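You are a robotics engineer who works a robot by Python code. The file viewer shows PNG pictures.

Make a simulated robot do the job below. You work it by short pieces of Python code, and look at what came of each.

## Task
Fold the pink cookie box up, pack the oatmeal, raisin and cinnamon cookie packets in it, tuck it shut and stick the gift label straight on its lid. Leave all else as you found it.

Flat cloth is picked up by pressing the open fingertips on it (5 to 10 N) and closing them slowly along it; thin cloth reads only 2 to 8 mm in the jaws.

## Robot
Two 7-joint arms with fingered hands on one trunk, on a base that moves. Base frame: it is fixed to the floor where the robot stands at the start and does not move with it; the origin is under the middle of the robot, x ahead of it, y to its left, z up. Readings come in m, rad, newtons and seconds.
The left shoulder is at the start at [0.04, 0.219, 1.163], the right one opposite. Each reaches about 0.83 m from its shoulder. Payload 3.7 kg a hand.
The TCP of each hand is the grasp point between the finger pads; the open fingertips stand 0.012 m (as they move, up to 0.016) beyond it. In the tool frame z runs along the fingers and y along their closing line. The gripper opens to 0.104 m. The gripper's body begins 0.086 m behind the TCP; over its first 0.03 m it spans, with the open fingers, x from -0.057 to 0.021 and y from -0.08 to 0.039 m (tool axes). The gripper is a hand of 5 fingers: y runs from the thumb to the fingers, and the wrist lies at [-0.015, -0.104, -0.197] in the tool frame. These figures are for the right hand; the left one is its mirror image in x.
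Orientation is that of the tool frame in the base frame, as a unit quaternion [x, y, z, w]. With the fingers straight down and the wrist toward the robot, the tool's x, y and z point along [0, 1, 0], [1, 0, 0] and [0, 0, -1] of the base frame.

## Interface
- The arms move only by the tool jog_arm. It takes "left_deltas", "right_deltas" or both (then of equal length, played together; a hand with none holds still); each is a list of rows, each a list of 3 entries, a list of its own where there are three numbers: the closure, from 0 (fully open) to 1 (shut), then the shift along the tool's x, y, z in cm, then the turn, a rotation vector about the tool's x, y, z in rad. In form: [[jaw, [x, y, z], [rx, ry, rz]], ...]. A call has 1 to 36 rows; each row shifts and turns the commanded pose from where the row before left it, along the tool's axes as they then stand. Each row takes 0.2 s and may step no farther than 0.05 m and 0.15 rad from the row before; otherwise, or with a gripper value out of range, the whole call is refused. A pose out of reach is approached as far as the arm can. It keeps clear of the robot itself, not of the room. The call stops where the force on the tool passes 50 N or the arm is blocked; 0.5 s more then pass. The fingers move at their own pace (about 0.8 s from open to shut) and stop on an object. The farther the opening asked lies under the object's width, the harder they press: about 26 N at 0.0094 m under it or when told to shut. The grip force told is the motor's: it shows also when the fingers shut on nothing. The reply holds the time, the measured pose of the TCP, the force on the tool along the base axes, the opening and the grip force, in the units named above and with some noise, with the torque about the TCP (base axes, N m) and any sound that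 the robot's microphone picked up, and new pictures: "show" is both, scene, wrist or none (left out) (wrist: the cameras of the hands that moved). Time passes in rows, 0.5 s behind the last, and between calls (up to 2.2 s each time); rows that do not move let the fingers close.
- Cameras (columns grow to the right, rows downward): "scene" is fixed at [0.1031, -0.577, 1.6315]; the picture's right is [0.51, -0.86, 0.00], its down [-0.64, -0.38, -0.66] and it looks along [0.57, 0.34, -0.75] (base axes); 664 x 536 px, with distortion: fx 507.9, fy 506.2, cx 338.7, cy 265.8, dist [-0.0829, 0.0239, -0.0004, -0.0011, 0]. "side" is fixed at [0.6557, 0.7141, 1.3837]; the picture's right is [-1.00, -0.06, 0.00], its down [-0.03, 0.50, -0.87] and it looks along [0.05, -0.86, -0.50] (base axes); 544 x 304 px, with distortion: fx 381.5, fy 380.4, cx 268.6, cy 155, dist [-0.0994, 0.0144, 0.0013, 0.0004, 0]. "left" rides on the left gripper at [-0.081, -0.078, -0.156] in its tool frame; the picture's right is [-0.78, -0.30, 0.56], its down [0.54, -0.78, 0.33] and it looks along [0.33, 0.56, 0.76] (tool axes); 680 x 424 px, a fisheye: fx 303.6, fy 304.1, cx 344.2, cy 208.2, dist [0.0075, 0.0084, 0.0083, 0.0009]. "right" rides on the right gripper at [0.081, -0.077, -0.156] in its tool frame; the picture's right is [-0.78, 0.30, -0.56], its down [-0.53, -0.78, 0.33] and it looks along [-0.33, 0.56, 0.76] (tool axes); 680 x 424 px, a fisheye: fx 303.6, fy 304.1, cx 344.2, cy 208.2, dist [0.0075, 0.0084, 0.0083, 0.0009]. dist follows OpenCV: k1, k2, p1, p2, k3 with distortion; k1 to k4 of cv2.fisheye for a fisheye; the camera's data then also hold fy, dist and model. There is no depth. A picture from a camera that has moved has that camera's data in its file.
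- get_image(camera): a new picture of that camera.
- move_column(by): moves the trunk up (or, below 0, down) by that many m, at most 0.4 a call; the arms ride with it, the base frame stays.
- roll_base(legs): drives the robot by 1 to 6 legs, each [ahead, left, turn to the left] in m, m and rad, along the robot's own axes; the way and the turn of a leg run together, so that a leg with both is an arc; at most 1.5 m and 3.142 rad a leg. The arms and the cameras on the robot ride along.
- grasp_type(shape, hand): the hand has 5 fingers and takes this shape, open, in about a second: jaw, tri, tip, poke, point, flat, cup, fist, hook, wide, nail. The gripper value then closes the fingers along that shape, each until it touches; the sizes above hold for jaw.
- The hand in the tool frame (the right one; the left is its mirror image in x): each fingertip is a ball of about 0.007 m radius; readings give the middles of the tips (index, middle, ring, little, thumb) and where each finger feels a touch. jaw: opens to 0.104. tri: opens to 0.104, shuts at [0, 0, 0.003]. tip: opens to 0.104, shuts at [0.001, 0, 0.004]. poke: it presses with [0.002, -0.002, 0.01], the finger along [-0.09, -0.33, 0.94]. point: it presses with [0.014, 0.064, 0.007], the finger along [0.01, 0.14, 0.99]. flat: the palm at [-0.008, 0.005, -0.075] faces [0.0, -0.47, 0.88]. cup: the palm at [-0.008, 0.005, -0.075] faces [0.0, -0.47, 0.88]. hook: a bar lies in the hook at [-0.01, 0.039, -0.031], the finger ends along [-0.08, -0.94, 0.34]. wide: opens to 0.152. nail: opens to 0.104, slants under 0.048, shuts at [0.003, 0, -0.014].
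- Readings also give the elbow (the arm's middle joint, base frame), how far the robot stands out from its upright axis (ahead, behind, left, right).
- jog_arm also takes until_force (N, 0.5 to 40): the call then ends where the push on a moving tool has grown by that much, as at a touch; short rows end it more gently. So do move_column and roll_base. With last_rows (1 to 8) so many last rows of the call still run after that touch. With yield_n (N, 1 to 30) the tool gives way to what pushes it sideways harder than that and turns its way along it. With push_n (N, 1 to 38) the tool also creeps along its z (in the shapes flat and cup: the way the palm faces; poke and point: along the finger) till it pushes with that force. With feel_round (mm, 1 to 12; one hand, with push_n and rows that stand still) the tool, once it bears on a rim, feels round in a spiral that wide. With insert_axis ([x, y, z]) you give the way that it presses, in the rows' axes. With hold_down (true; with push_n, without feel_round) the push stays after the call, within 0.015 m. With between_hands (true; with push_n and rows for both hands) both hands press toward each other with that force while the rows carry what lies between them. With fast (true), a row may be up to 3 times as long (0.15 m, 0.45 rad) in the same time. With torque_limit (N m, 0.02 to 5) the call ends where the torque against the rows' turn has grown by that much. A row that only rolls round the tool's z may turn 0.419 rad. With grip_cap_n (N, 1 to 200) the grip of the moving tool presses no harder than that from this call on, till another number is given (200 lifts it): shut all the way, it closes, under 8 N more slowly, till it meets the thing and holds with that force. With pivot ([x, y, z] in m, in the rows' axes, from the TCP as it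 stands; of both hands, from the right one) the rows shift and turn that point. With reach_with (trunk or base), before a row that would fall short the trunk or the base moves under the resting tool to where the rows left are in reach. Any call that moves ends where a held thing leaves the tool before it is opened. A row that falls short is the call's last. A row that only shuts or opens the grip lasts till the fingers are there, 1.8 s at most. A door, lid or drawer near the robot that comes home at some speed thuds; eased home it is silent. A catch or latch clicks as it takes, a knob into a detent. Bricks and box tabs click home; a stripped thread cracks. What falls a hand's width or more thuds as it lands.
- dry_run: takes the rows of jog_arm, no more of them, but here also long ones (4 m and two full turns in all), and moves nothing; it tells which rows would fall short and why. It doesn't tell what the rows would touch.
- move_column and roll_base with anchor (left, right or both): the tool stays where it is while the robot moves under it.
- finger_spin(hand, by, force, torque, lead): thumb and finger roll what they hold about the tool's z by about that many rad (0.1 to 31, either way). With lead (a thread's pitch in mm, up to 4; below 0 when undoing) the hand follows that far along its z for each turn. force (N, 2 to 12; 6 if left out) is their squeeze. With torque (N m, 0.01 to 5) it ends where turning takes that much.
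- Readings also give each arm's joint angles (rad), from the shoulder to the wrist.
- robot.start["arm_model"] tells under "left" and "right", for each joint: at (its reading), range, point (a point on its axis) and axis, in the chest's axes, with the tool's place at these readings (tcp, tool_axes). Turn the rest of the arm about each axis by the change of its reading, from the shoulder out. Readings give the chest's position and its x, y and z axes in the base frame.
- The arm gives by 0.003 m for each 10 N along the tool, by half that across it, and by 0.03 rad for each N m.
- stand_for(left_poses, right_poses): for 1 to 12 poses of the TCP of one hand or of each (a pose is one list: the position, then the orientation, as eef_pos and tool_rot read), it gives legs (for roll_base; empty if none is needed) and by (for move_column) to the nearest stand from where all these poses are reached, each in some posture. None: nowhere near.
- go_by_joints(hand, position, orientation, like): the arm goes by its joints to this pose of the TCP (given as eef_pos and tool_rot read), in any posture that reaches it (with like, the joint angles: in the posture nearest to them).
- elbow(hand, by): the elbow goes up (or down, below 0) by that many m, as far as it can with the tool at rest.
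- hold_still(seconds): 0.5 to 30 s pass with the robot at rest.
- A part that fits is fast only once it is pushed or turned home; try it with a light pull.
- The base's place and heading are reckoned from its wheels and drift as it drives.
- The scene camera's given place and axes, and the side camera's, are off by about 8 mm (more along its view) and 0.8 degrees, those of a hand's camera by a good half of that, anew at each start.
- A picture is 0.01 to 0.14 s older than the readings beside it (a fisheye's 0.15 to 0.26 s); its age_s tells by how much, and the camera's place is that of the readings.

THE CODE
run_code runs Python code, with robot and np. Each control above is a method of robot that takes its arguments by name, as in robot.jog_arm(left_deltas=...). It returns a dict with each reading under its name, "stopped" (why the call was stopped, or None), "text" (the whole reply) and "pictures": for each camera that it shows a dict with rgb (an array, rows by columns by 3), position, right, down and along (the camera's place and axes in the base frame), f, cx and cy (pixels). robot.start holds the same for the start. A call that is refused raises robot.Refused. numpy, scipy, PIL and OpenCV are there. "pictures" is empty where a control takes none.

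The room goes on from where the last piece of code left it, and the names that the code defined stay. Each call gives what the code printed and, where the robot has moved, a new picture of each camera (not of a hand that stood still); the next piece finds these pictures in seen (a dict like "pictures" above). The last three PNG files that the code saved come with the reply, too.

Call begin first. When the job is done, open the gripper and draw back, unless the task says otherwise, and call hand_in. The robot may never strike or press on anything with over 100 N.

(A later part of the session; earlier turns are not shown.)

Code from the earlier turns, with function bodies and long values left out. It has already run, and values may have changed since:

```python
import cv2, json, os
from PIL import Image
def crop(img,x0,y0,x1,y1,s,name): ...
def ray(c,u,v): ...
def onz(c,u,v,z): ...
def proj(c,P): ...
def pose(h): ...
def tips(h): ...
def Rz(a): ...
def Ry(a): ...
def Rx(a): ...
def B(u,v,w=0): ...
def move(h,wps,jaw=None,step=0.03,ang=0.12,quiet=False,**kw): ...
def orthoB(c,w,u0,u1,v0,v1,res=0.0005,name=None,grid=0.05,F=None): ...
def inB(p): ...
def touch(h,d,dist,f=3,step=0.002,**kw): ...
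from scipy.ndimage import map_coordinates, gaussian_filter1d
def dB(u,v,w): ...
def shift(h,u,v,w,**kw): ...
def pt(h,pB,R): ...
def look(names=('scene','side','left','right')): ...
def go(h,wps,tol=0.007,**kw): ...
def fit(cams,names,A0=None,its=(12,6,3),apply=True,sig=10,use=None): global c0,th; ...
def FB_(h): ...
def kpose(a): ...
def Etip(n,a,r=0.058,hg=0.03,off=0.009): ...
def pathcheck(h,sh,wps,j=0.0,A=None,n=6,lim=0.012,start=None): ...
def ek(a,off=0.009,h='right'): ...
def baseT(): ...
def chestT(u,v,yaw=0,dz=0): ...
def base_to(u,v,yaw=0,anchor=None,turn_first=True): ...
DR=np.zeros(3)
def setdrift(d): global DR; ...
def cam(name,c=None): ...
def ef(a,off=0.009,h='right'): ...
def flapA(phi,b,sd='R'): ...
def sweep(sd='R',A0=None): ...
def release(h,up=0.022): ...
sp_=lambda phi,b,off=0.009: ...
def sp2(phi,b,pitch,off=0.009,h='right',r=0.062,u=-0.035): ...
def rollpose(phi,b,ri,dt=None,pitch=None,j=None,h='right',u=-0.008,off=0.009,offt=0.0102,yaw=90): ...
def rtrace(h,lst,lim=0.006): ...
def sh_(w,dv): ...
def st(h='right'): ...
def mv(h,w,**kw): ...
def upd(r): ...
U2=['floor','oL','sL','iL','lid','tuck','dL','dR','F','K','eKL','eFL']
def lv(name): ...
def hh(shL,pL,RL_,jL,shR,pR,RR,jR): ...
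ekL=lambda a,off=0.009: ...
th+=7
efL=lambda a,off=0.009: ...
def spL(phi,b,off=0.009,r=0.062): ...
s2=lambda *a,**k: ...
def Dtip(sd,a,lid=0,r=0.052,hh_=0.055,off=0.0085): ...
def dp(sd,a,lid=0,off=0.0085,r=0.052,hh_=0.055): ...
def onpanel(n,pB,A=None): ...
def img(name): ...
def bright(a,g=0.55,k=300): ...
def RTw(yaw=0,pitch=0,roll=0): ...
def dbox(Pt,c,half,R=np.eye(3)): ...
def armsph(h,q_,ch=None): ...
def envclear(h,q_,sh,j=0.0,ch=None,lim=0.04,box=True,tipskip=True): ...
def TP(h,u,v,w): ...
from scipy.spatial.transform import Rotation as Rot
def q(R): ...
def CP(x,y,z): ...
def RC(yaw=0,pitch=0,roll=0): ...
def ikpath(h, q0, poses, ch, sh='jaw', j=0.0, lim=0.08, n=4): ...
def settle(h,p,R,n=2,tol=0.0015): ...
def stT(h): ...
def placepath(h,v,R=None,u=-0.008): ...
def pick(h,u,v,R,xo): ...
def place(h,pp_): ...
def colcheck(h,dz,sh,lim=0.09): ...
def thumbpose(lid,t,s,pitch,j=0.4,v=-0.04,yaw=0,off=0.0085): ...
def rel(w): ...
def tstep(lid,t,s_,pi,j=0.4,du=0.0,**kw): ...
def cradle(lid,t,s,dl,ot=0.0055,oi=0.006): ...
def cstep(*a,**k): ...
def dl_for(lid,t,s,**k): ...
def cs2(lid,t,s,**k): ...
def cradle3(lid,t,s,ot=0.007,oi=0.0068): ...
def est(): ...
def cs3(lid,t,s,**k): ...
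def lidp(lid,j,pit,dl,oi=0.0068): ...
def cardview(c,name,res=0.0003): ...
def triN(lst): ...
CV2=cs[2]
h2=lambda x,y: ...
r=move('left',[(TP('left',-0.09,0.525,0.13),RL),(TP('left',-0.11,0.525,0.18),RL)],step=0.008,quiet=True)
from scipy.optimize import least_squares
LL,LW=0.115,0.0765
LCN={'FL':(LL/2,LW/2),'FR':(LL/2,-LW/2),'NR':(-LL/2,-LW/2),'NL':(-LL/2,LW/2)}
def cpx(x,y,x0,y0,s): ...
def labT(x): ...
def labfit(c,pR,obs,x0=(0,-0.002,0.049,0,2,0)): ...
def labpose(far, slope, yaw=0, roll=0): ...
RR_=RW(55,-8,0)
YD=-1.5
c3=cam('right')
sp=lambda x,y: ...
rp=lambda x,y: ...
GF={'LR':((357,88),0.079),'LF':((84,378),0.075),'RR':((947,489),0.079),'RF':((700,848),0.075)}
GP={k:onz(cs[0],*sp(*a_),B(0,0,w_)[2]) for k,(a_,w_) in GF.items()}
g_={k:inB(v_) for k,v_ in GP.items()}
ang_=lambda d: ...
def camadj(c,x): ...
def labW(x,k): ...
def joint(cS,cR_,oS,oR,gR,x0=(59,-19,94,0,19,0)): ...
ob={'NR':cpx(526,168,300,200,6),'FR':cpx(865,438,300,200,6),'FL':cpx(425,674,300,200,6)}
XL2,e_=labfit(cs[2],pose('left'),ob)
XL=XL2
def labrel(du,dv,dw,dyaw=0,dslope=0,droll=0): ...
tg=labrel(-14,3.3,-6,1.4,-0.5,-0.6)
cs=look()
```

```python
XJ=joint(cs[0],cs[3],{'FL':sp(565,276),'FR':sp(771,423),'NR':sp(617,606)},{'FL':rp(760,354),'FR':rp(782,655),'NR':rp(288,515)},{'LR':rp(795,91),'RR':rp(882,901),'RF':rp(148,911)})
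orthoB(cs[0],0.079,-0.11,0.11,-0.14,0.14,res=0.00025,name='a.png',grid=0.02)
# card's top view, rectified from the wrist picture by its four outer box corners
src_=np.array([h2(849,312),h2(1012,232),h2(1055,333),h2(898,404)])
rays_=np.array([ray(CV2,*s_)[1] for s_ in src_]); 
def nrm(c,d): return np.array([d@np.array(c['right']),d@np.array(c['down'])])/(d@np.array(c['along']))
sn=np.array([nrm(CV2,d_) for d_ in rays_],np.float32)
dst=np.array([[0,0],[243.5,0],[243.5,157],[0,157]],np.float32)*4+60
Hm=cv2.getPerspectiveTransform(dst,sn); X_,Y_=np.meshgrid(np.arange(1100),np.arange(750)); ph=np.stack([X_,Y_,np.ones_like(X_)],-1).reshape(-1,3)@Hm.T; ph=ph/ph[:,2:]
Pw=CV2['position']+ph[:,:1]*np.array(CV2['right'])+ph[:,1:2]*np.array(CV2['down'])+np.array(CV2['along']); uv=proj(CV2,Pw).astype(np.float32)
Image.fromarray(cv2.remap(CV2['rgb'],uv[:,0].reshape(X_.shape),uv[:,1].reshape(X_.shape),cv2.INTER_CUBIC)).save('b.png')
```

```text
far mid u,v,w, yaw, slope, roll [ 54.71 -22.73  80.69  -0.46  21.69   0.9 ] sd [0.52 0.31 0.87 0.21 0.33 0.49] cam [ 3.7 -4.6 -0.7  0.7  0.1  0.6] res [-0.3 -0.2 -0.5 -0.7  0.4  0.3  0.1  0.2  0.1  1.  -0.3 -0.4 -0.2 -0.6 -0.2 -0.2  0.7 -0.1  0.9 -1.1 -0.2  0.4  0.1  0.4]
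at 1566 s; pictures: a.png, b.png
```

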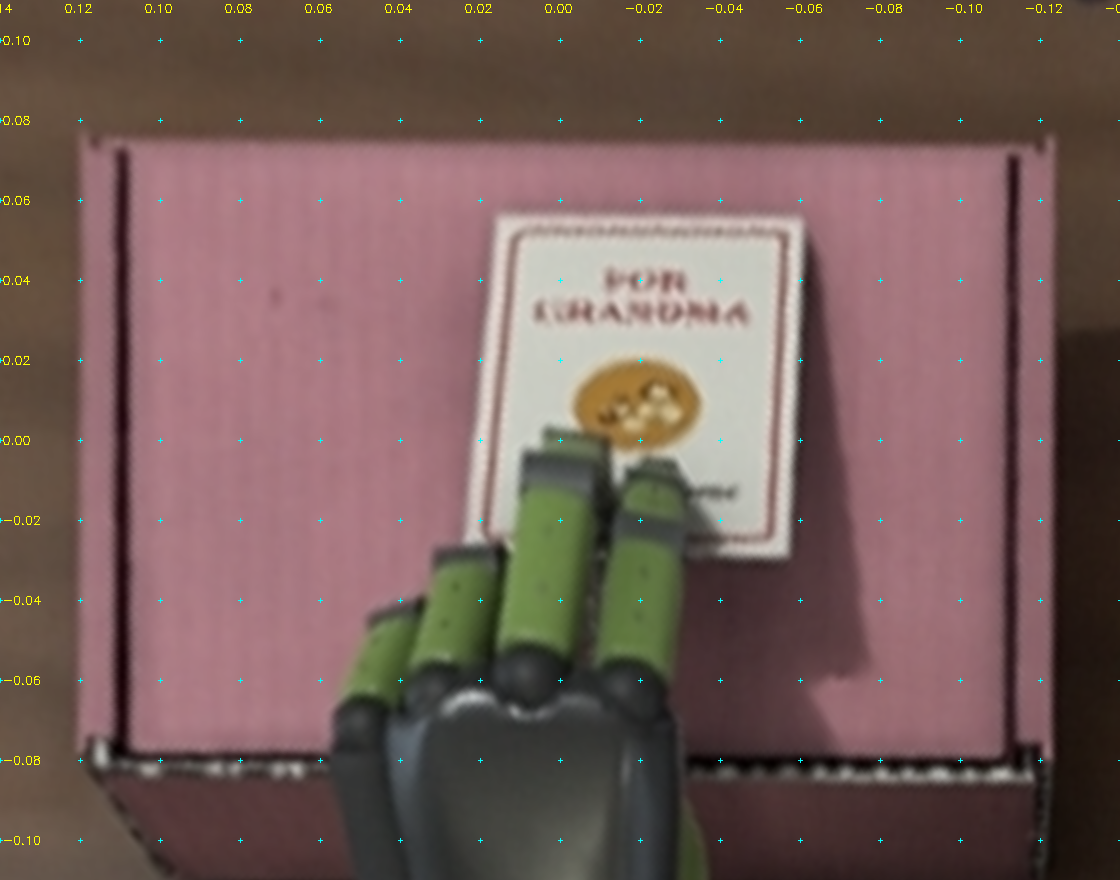

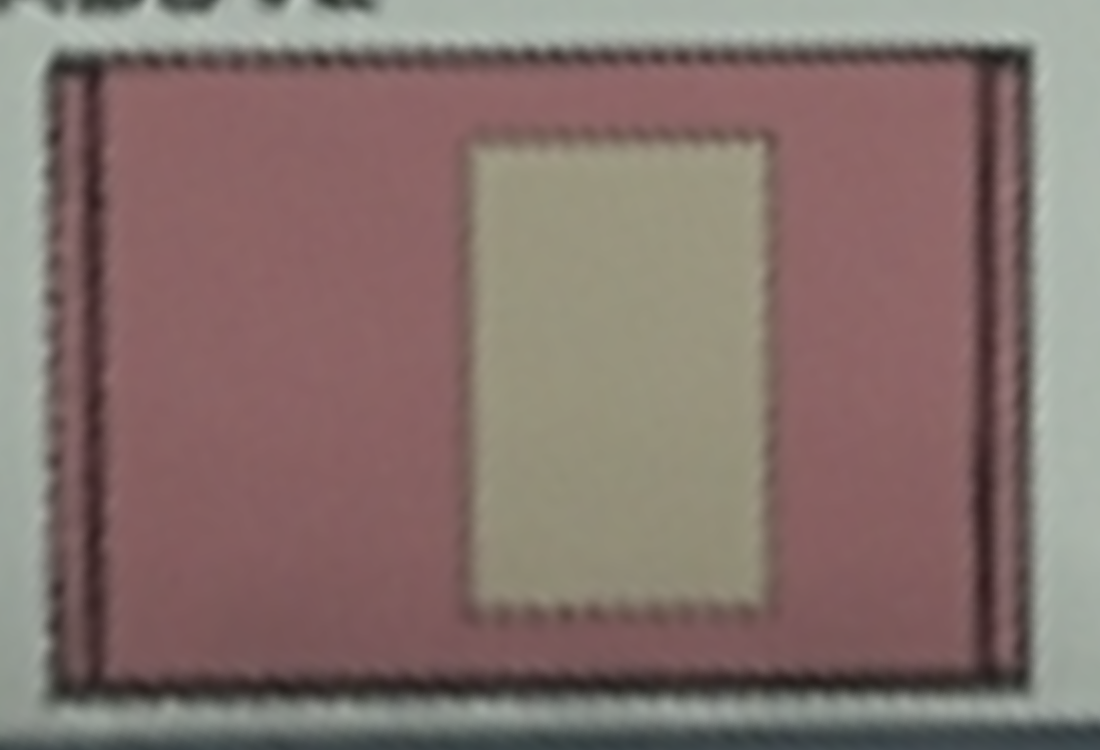

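```python
OR_=np.array([-0.0037,0.0046,0.0007])
fp=lambda u,v,w,R=None:pt('right',np.array([u,v,w])+OR_,RR_ if R is None else R)
print(hh('tri',*pose('left'),0.8,'point',*fp(0.049,-0.0225,0.085),0.0))
go('right',[fp(0.055,-0.06,0.14),fp(0.049,-0.0225,0.105)],step=0.015); print(settle('right',*fp(0.049,-0.0225,0.105),tol=0.001))
tg=labrel(1.5,0,-3.5)
move('left',[tg],step=0.001,quiet=True); print((pose('left')[0]-tg[0]).round(4))
stT('left')
cs=look()
crop(cs[0]['rgb'],370,305,580,505,5,'a.png')
crop(cs[3]['rgb'],170,60,420,300,4,'b.png')
crop(cs[2]['rgb'],280,200,520,400,5,'c.png')
print(inB(tips('right')[0]-DR).round(4))
```

```text
(45, 'i2', 't1')
[ 0.0009 -0.0005  0.0012]
[-0.0014  0.0008 -0.    ]
F [-0.16 -0.12 -0.12] gap 0.0001 gf 8.4 tcpT [-0.1232 -0.1083  0.1169] touch [[-0.12, -0.116, 0.117], [-0.12, -0.099, 0.116], None, None, [-0.12, -0.106, 0.116]]
[ 0.0459 -0.0206  0.1061]
at 1573 s; pictures: scene, right, side, a.png, b.png, c.png
```

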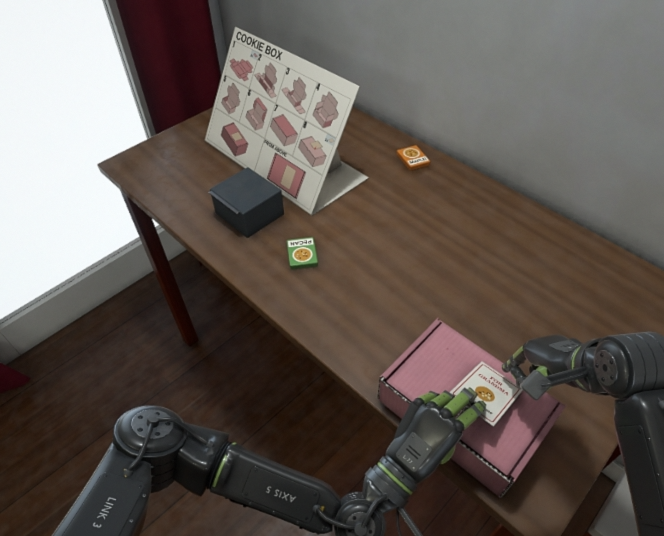

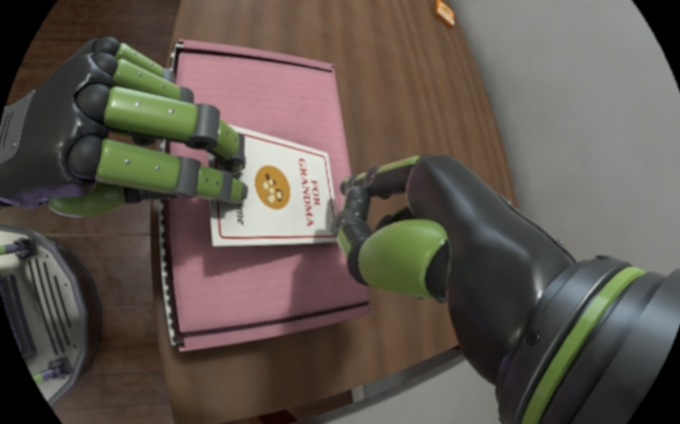

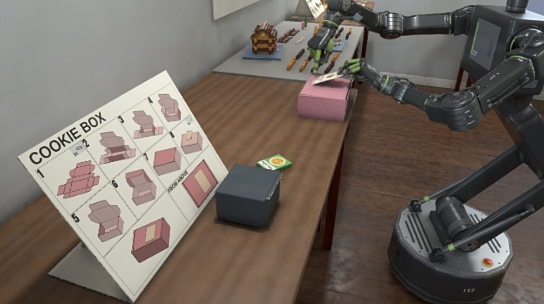

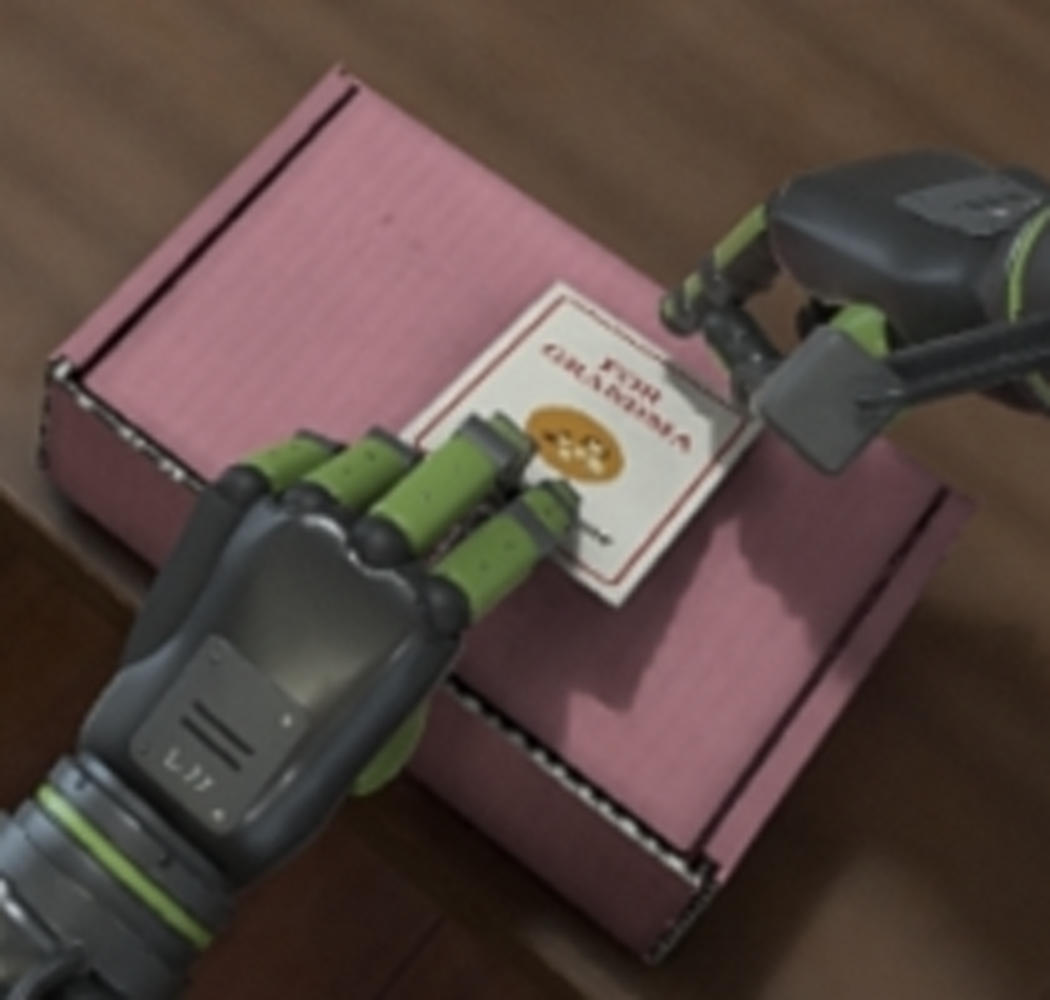

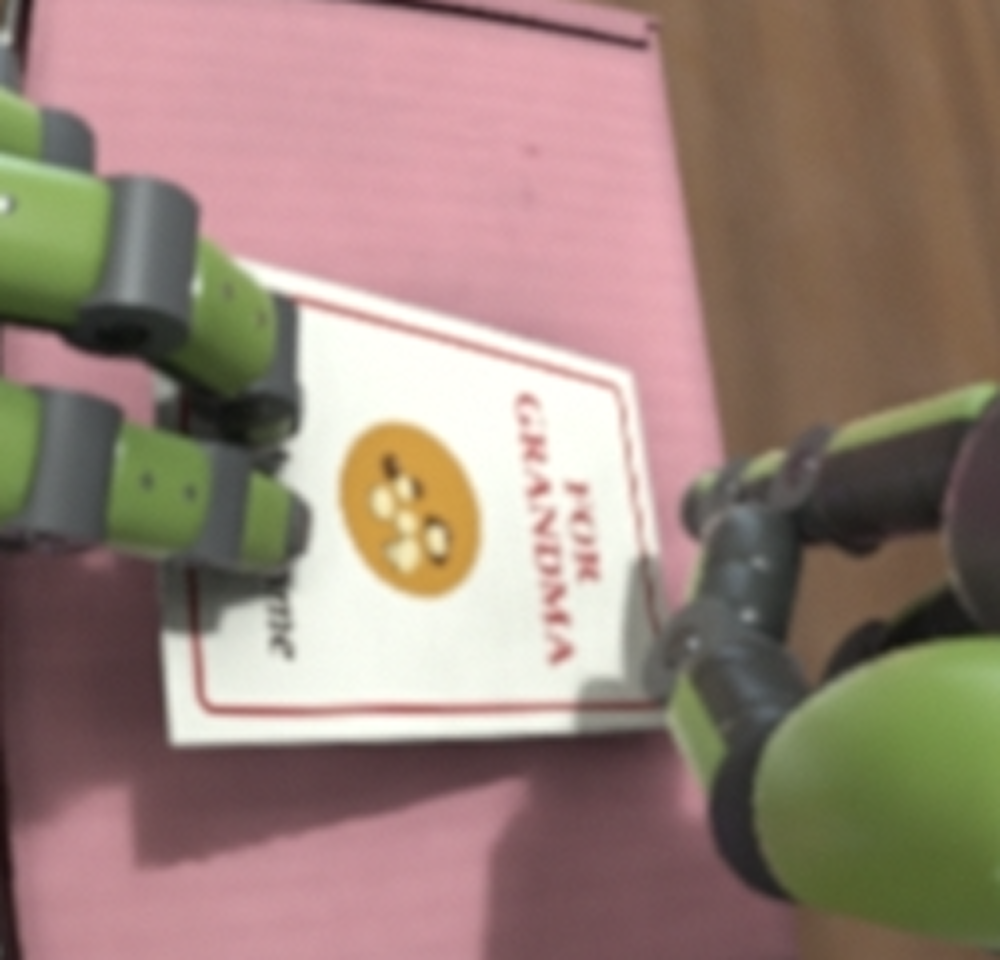

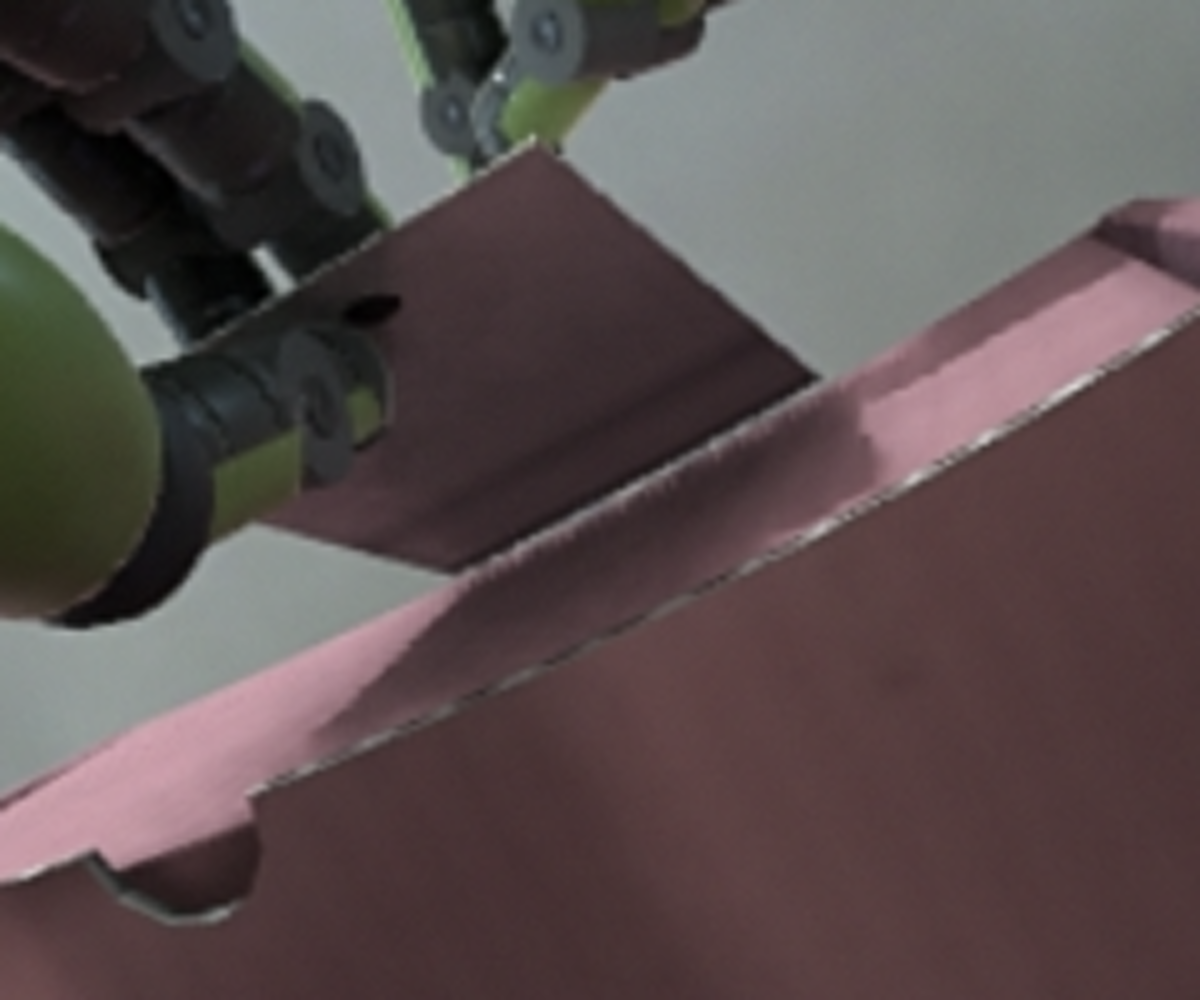

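```python
rp4=lambda x,y:cpx(x,y,170,60,4)
print('FL',inB(onz(cs[0],*sp(559,280),B(0,0,0.0805)[2])).round(4))
cR_=camadj(cs[3],XJ[6:]); X_,e_=triN([(cs[0],*sp(680,314)),(cR_,*rp4(714,508))]); print('tip',inB(X_).round(4),e_)
X_,e_=triN([(cs[0],*sp(559,280)),(cR_,*rp4(633,370))]); print('FL',inB(X_).round(4),e_)
X_,e_=triN([(cs[0],*sp(617,608)),(cR_,*rp4(170,744))]); print('NR',inB(X_).round(4),e_)
p0=pose('left')[0]
shift('left',0.0025,0.0003,-0.0045,step=0.001,quiet=True); print(((pose('left')[0]-p0)@Rz(th)).round(4))
stT('left')
cs=look()
orthoB(cs[0],0.079,-0.11,0.11,-0.14,0.14,res=0.00025,name='a.png',grid=0.02)
crop(cs[3]['rgb'],170,60,420,300,4,'b.png')
crop(cs[2]['rgb'],280,200,520,400,5,'c.png')
```

```text
FL [0.0532 0.0161 0.0805]
tip [ 0.0476 -0.0234  0.1122] [[0.1, -0.2], [-0.5, 0.1]]
FL [0.0512 0.0155 0.0847] [[0.2, -0.4], [-0.7, 0.2]]
NR [-0.0503 -0.0597  0.1175] [[-0.1, -0.1], [0.0, 0.4]]
[ 0.0034  0.0002 -0.0039]
F [0.08 0.26 0.05] gap 0.0 gf 8.3 tcpT [-0.1198 -0.1079  0.1128] touch [[-0.116, -0.117, 0.112], [-0.117, -0.099, 0.112], None, None, [-0.117, -0.107, 0.112]]
at 1575 s; pictures: scene, left, side, a.png, b.png, c.png
```

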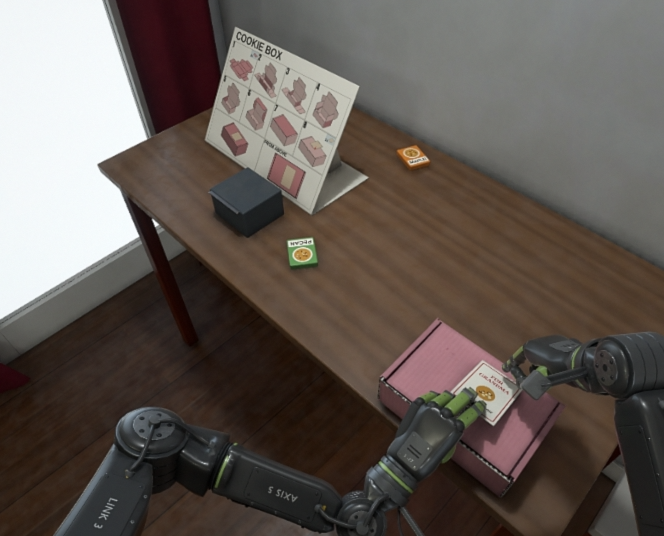

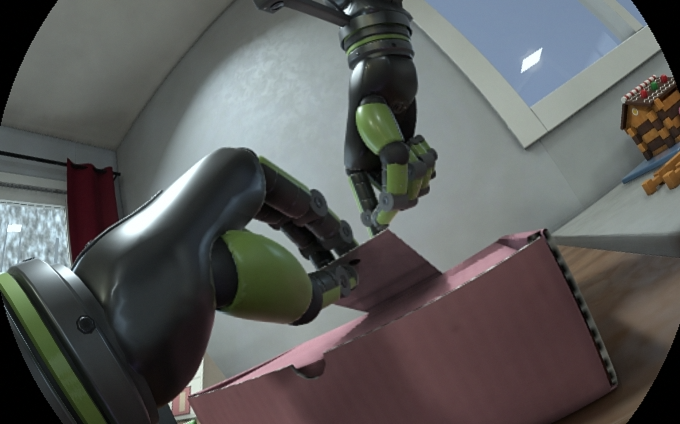

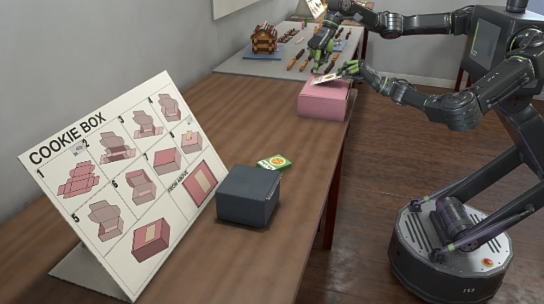

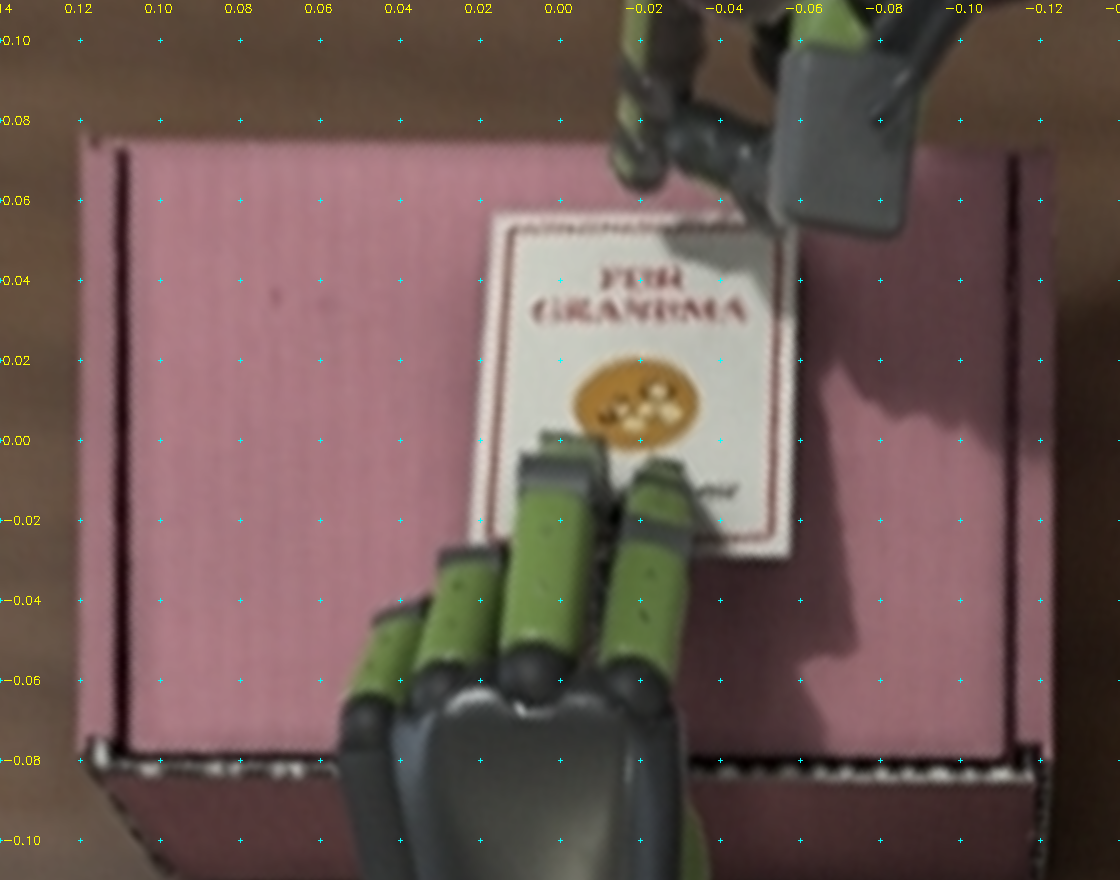

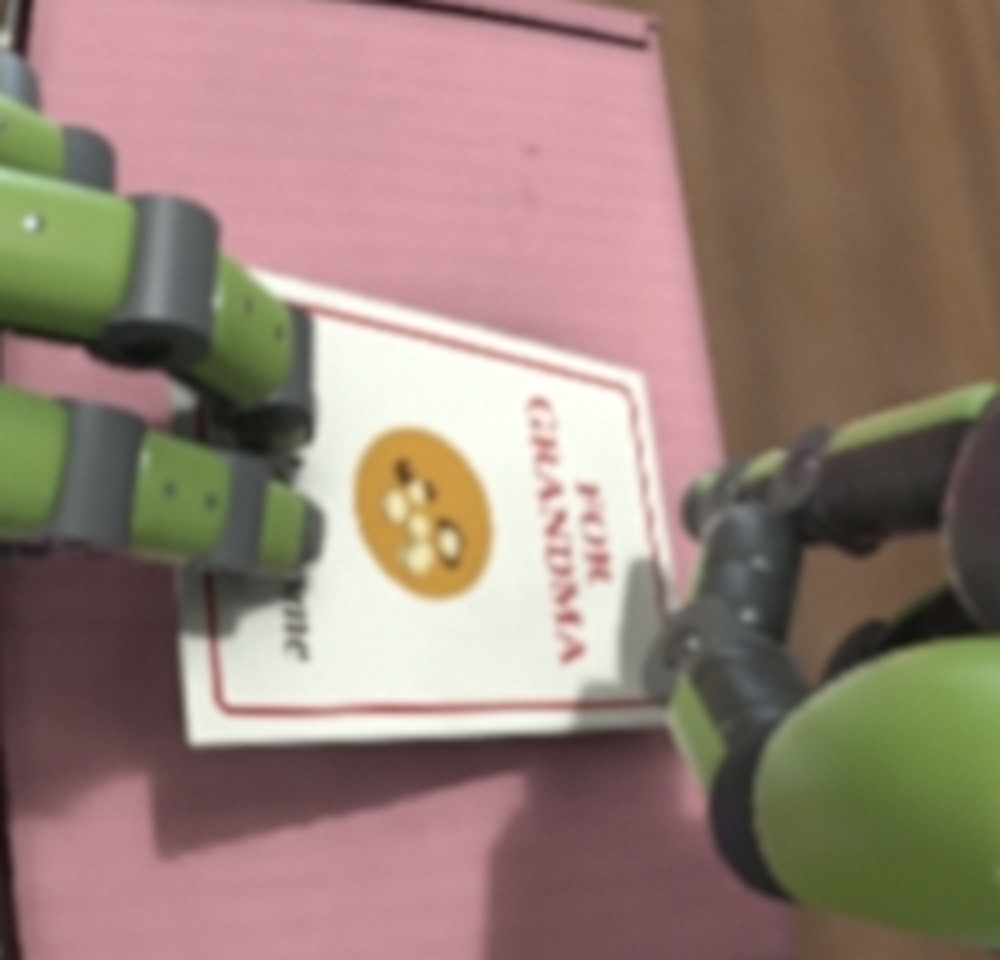

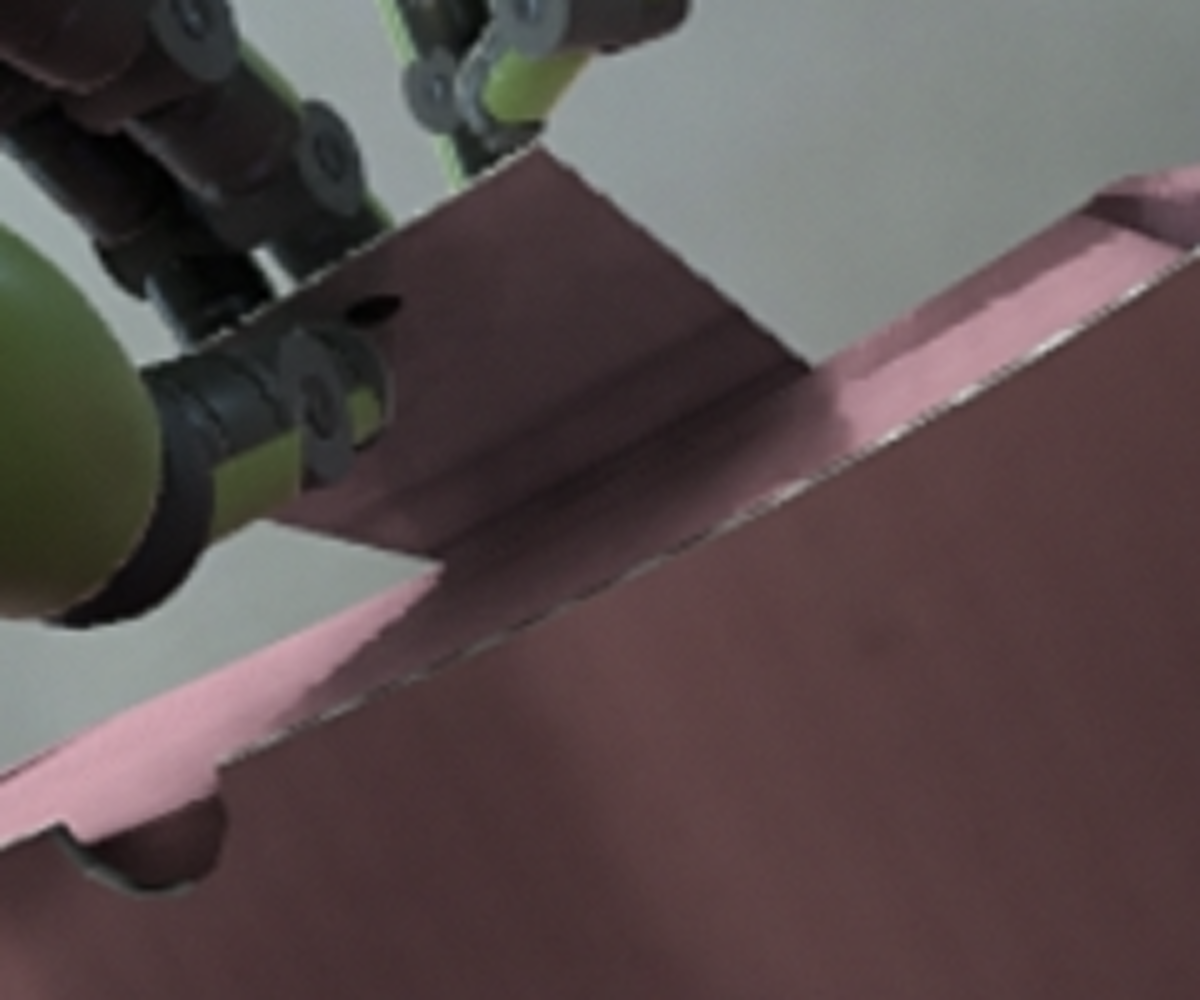

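```python
def edgefit(c,w,p0,p1,ch=1,half=0.003,n=25,sign=1):
    # strongest step across the segment p0->p1 (box frame u,v); sign=+1: brighter on the right side of the direction
    p0=np.array(p0);p1=np.array(p1);d=(p1-p0)/np.linalg.norm(p1-p0);nn=np.array([d[1],-d[0]])
    g=c['rgb'].astype(float); g=g[...,ch] if ch<3 else g.mean(2); ss=np.linspace(-half,half,61); out=[]
    for t_ in np.linspace(0,1,n):
        Pq=p0+(p1-p0)*t_+ss[:,None]*nn; ww=[w(a) if callable(w) else w for a,b in Pq]
        uv=proj(c,np.array([B(a,b,z) for (a,b),z in zip(Pq,ww)])); pr=map_coordinates(g,[uv[:,1],uv[:,0]],order=3,mode='nearest')
        gr=np.gradient(cv2.GaussianBlur(pr[None],(0,0),3)[0])*sign; i=int(np.argmax(gr)); k=slice(max(0,i-6),i+7); wt=np.clip(gr[k]-0.5*gr[i],0,None); out.append(p0+(p1-p0)*t_+nn*(ss[k]@wt/wt.sum()))
    out=np.array(out); m=out.mean(0); dd=np.linalg.svd(out-m)[2][0]; dd*=np.sign(dd@d)
    return (m*1000).round(1).tolist(),round(float(np.degrees(np.arctan2(dd[1],dd[0]))),2),round(float(np.std((out-m)@np.array([dd[1],-dd[0]]))*1000),2)
for k in range(2):
    c_=cam('scene')
    print('label far',edgefit(c_,0.079,(0.0565,0.014),(0.0565,-0.04)),'lid rear',edgefit(c_,0.079,(0.0745,0.1),(0.0745,-0.005),ch=0))
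XJ2=joint(cs[0],cs[3],{'FL':sp(564,273),'NR':sp(617,606)},{'FL':rp4(643,374),'NR':rp4(188,745)},{'LR':rp4(648,44)},x0=(56,-21,79,0,19,0))
crop(cs[0]['rgb'],440,345,540,435,10,'a.png')
```

```text
label far ([56.9, -13.0], -89.1, 0.17) lid rear ([74.5, 47.5], -90.43, 0.1)
label far ([56.9, -13.0], -89.06, 0.18) lid rear ([74.5, 47.5], -90.46, 0.12)
far mid u,v,w, yaw, slope, roll [ 54.17 -20.62  70.83   0.97  28.59  13.06] sd [ 356208.91  165260.12  648355.69  194350.96  735777.43 1228434.83] cam [ 1.7 -5.6  0.8 -0.7 -0.3 -0. ] res [-0.3  0.2  0.  -0.   0.3  0.  -0.   0.  -0.2  0.   0.4 -1.4  0.2 -0.5 -0.2 -0. ]
at 1575 s; pictures: a.png
```

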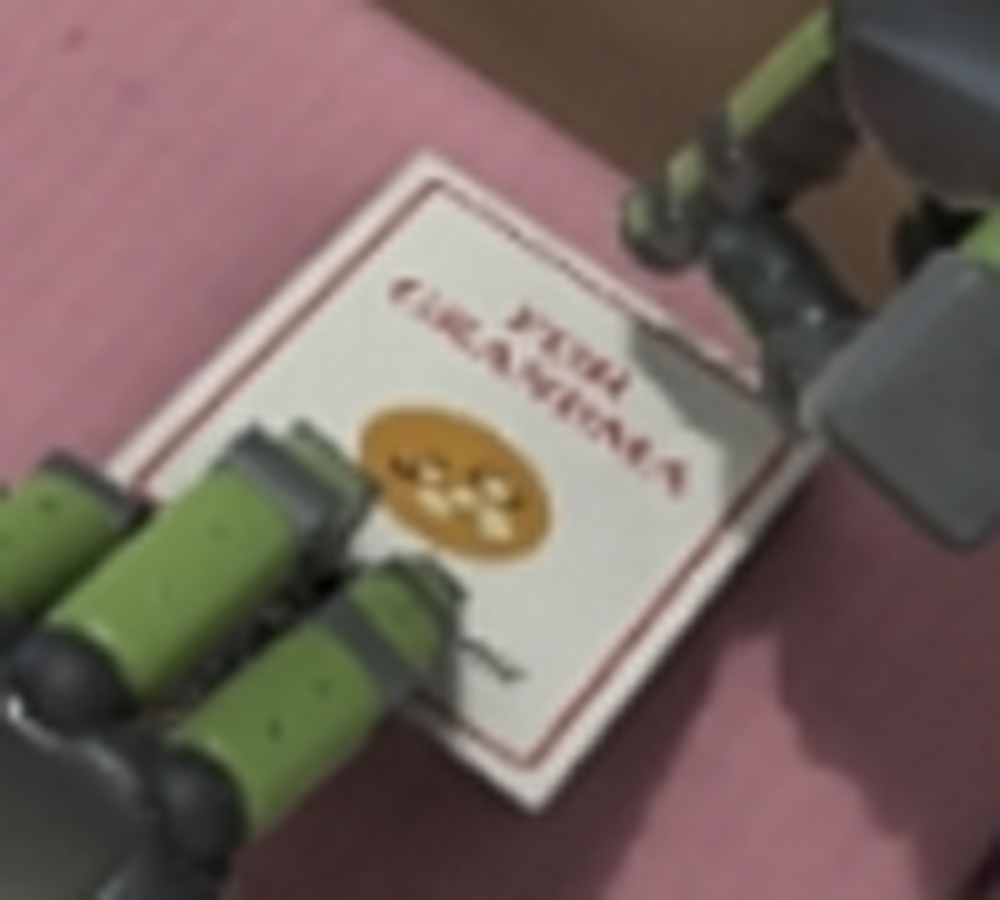

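```python
tg=labrel(-1.2,0,0.0,-1.0)
move('left',[tg],step=0.001,ang=0.005,quiet=True); print(((pose('left')[0]-tg[0])@Rz(th)).round(4),Rot.from_matrix(pose('left')[1]@tg[1].T).as_rotvec(degrees=True).round(2))
stT('left')
cs=look()
print('label far',edgefit(cs[0],0.079,(0.0555,0.014),(0.0555,-0.04)),edgefit(cs[0],0.079,(0.0555,0.014),(0.0555,-0.022)),'lid rear',edgefit(cs[0],0.079,(0.0745,0.1),(0.0745,-0.005),ch=0))
orthoB(cs[0],0.079,-0.11,0.11,-0.14,0.14,res=0.00025,name='a.png',grid=0.02)
crop(cs[3]['rgb'],170,60,420,300,4,'b.png')
crop(cs[2]['rgb'],280,200,520,400,5,'c.png')
```

```text
[ 0.0012  0.0002 -0.0003] [0.1  0.12 0.05]
F [-0.17 -0.14 -0.03] gap 0.0 gf 8.1 tcpT [-0.1198 -0.1061  0.1125] touch [[-0.117, -0.115, 0.111], [-0.117, -0.098, 0.112], None, None, [-0.117, -0.106, 0.111]]
label far ([56.9, -13.0], -91.44, 0.24) ([57.2, -4.0], -91.9, 0.09) lid rear ([74.5, 47.5], -90.43, 0.11)
at 1578 s; pictures: scene, side, a.png, b.png, c.png
```

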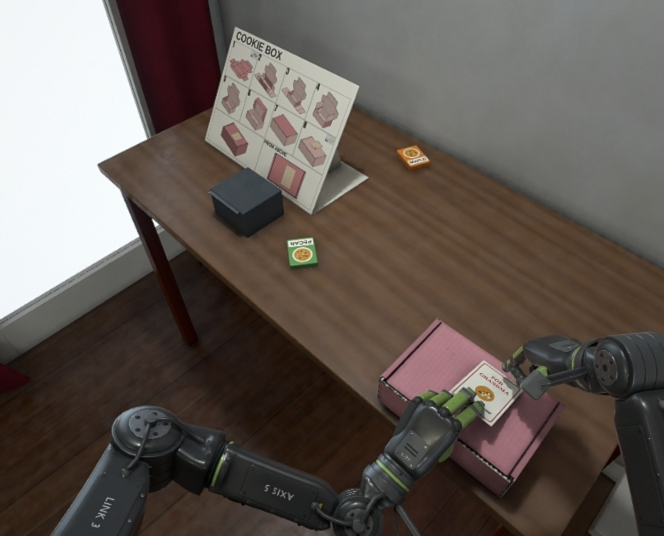

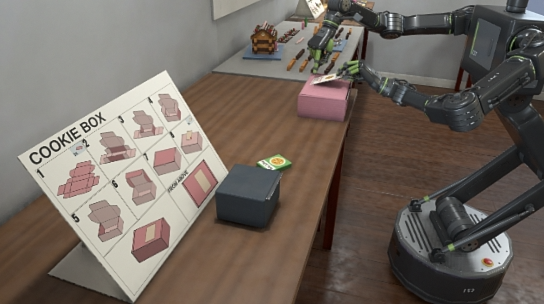

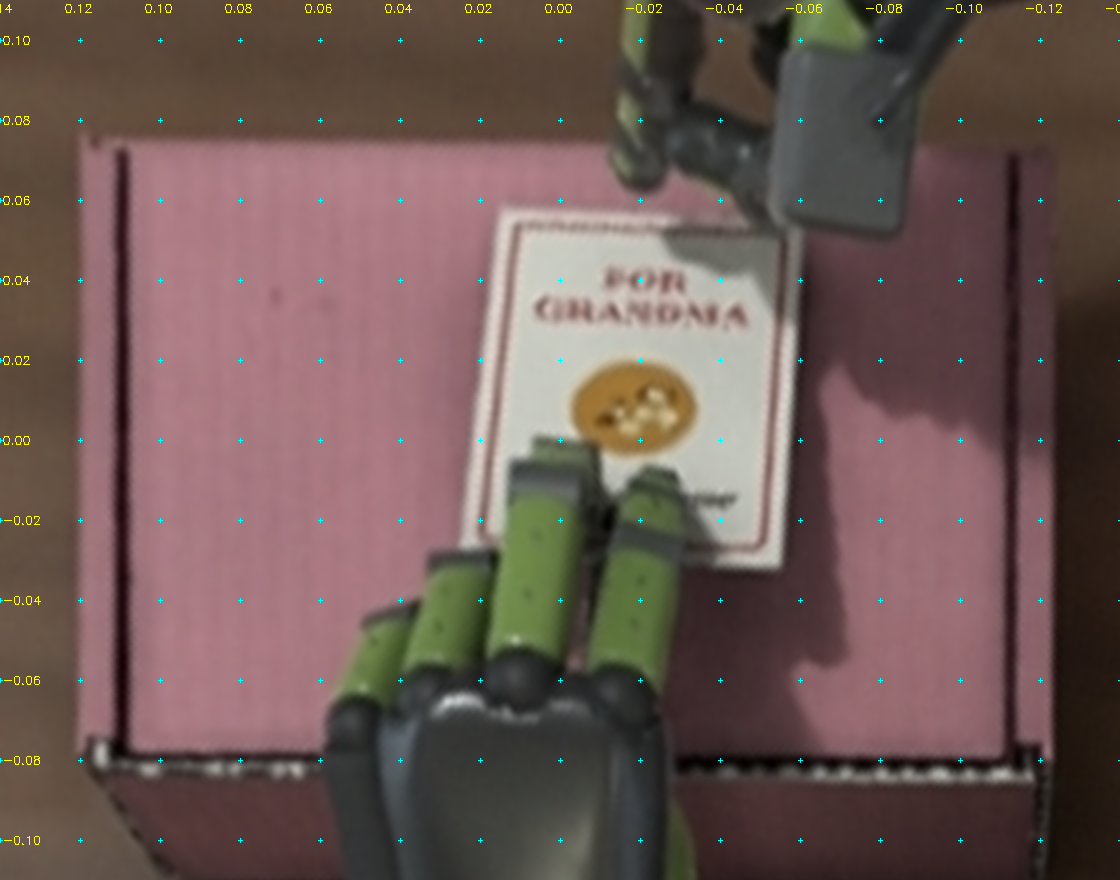

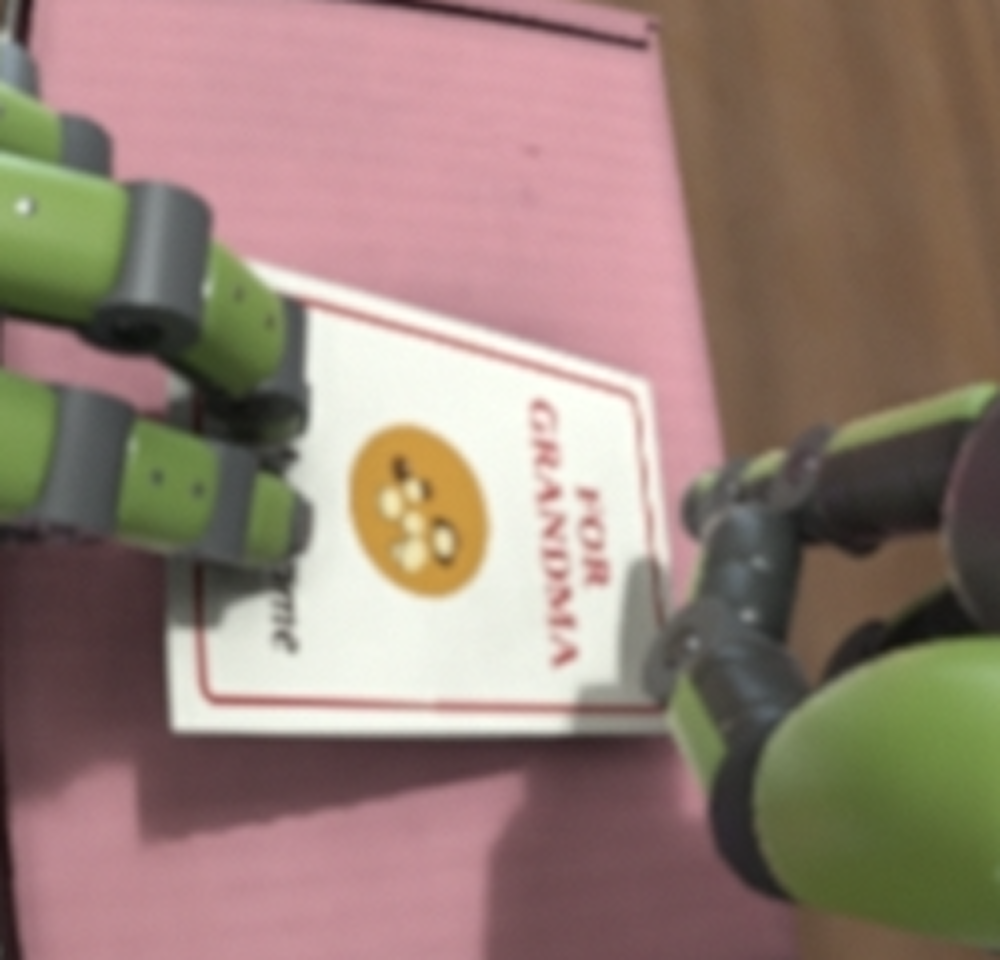

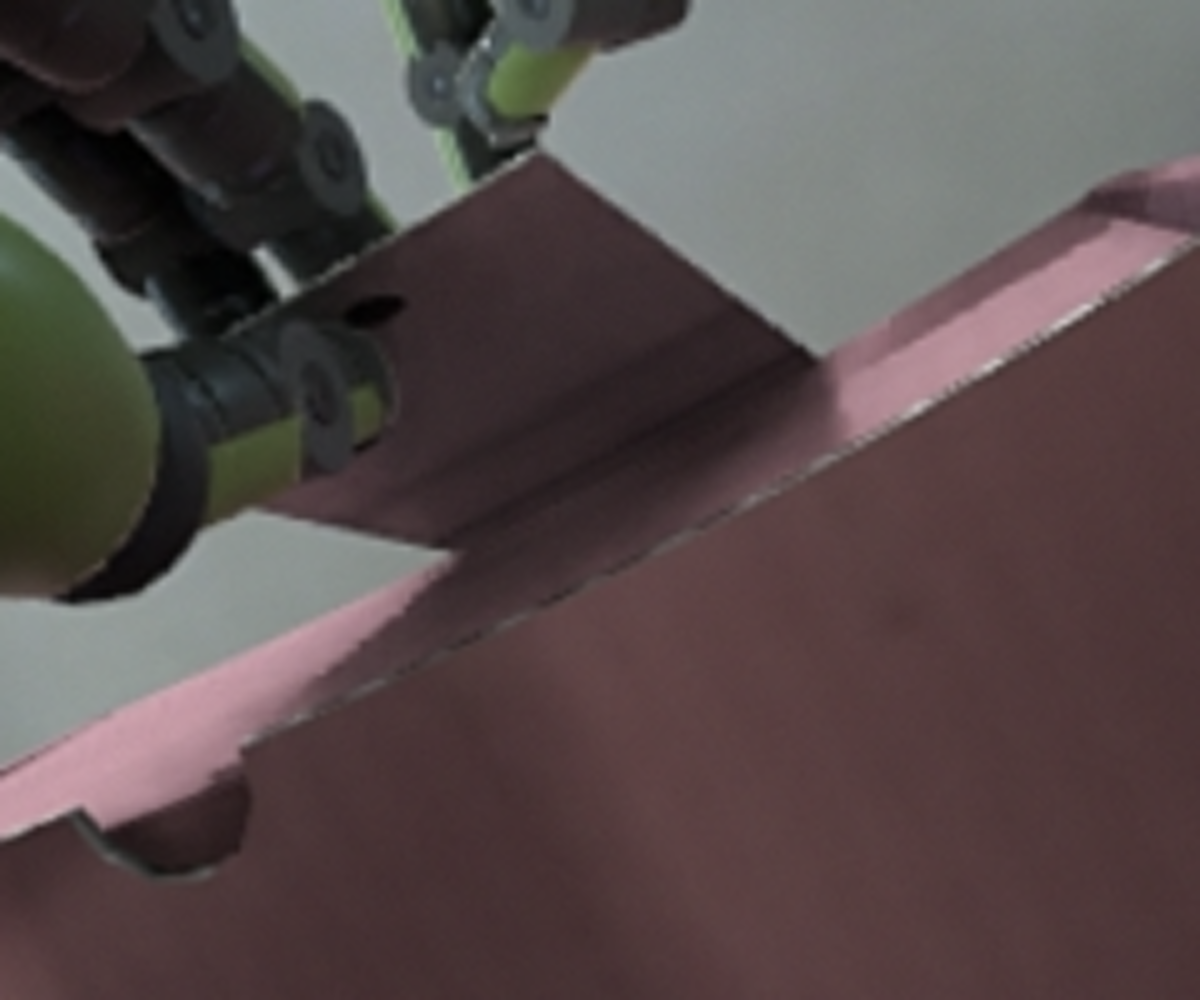

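```python
tg=labrel(-0.5,0,0.0,0.7)
move('left',[tg],step=0.001,ang=0.005,quiet=True)
c_=look(('scene',))[0]
print('label far',edgefit(c_,0.079,(0.0565,0.014),(0.0565,-0.04)),edgefit(c_,0.079,(0.0565,0.014),(0.0565,-0.022)))
move('right',[fp(0.050,-0.0215,0.094)],step=0.003,quiet=True)
print(FB_('right').round(2),inB(tips('right')[0]-DR).round(4))
r=touch('right',[0,0,-1],0.018,1.2,step=0.0005,quiet=True); print(r['stopped'])
upd(robot.hold_still(seconds=0.6))
stT('right'); stT('left'); print(inB(tips('right')[0]-DR).round(4))
cs=look()
print('label far',edgefit(cs[0],0.079,(0.0565,0.014),(0.0565,-0.012)))
orthoB(cs[0],0.079,-0.11,0.11,-0.14,0.14,res=0.00025,name='a.png',grid=0.02)
crop(cs[3]['rgb'],170,60,420,300,4,'b.png')
crop(cs[2]['rgb'],280,200,520,400,5,'c.png')
```

```text
code229:8: RuntimeWarning: invalid value encountered in scalar divide
  gr=np.gradient(cv2.GaussianBlur(pr[None],(0,0),3)[0])*sign; i=int(np.argmax(gr)); k=slice(max(0,i-6),i+7); wt=np.clip(gr[k]-0.5*gr[i],0,None); out.append(p0+(p1-p0)*t_+nn*(ss[k]@wt/wt.sum()))
Traceback (most recent call last):
  File "code231", line 4, in <module>
    print('label far',edgefit(c_,0.079,(0.0565,0.014),(0.0565,-0.04)),edgefit(c_,0.079,(0.0565,0.014),(0.0565,-0.022)))
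                      ~~~~~~~^^^^^^^^^^^^^^^^^^^^^^^^^^^^^^^^^^^^^^^^
  File "code229", line 9, in edgefit
    out=np.array(out); m=out.mean(0); dd=np.linalg.svd(out-m)[2][0]; dd*=np.sign(dd@d)
                                         ~~~~~~~~~~~~~^^^^^^^
numpy.linalg.LinAlgError: SVD did not converge
at 1579 s; pictures: scene, side
```

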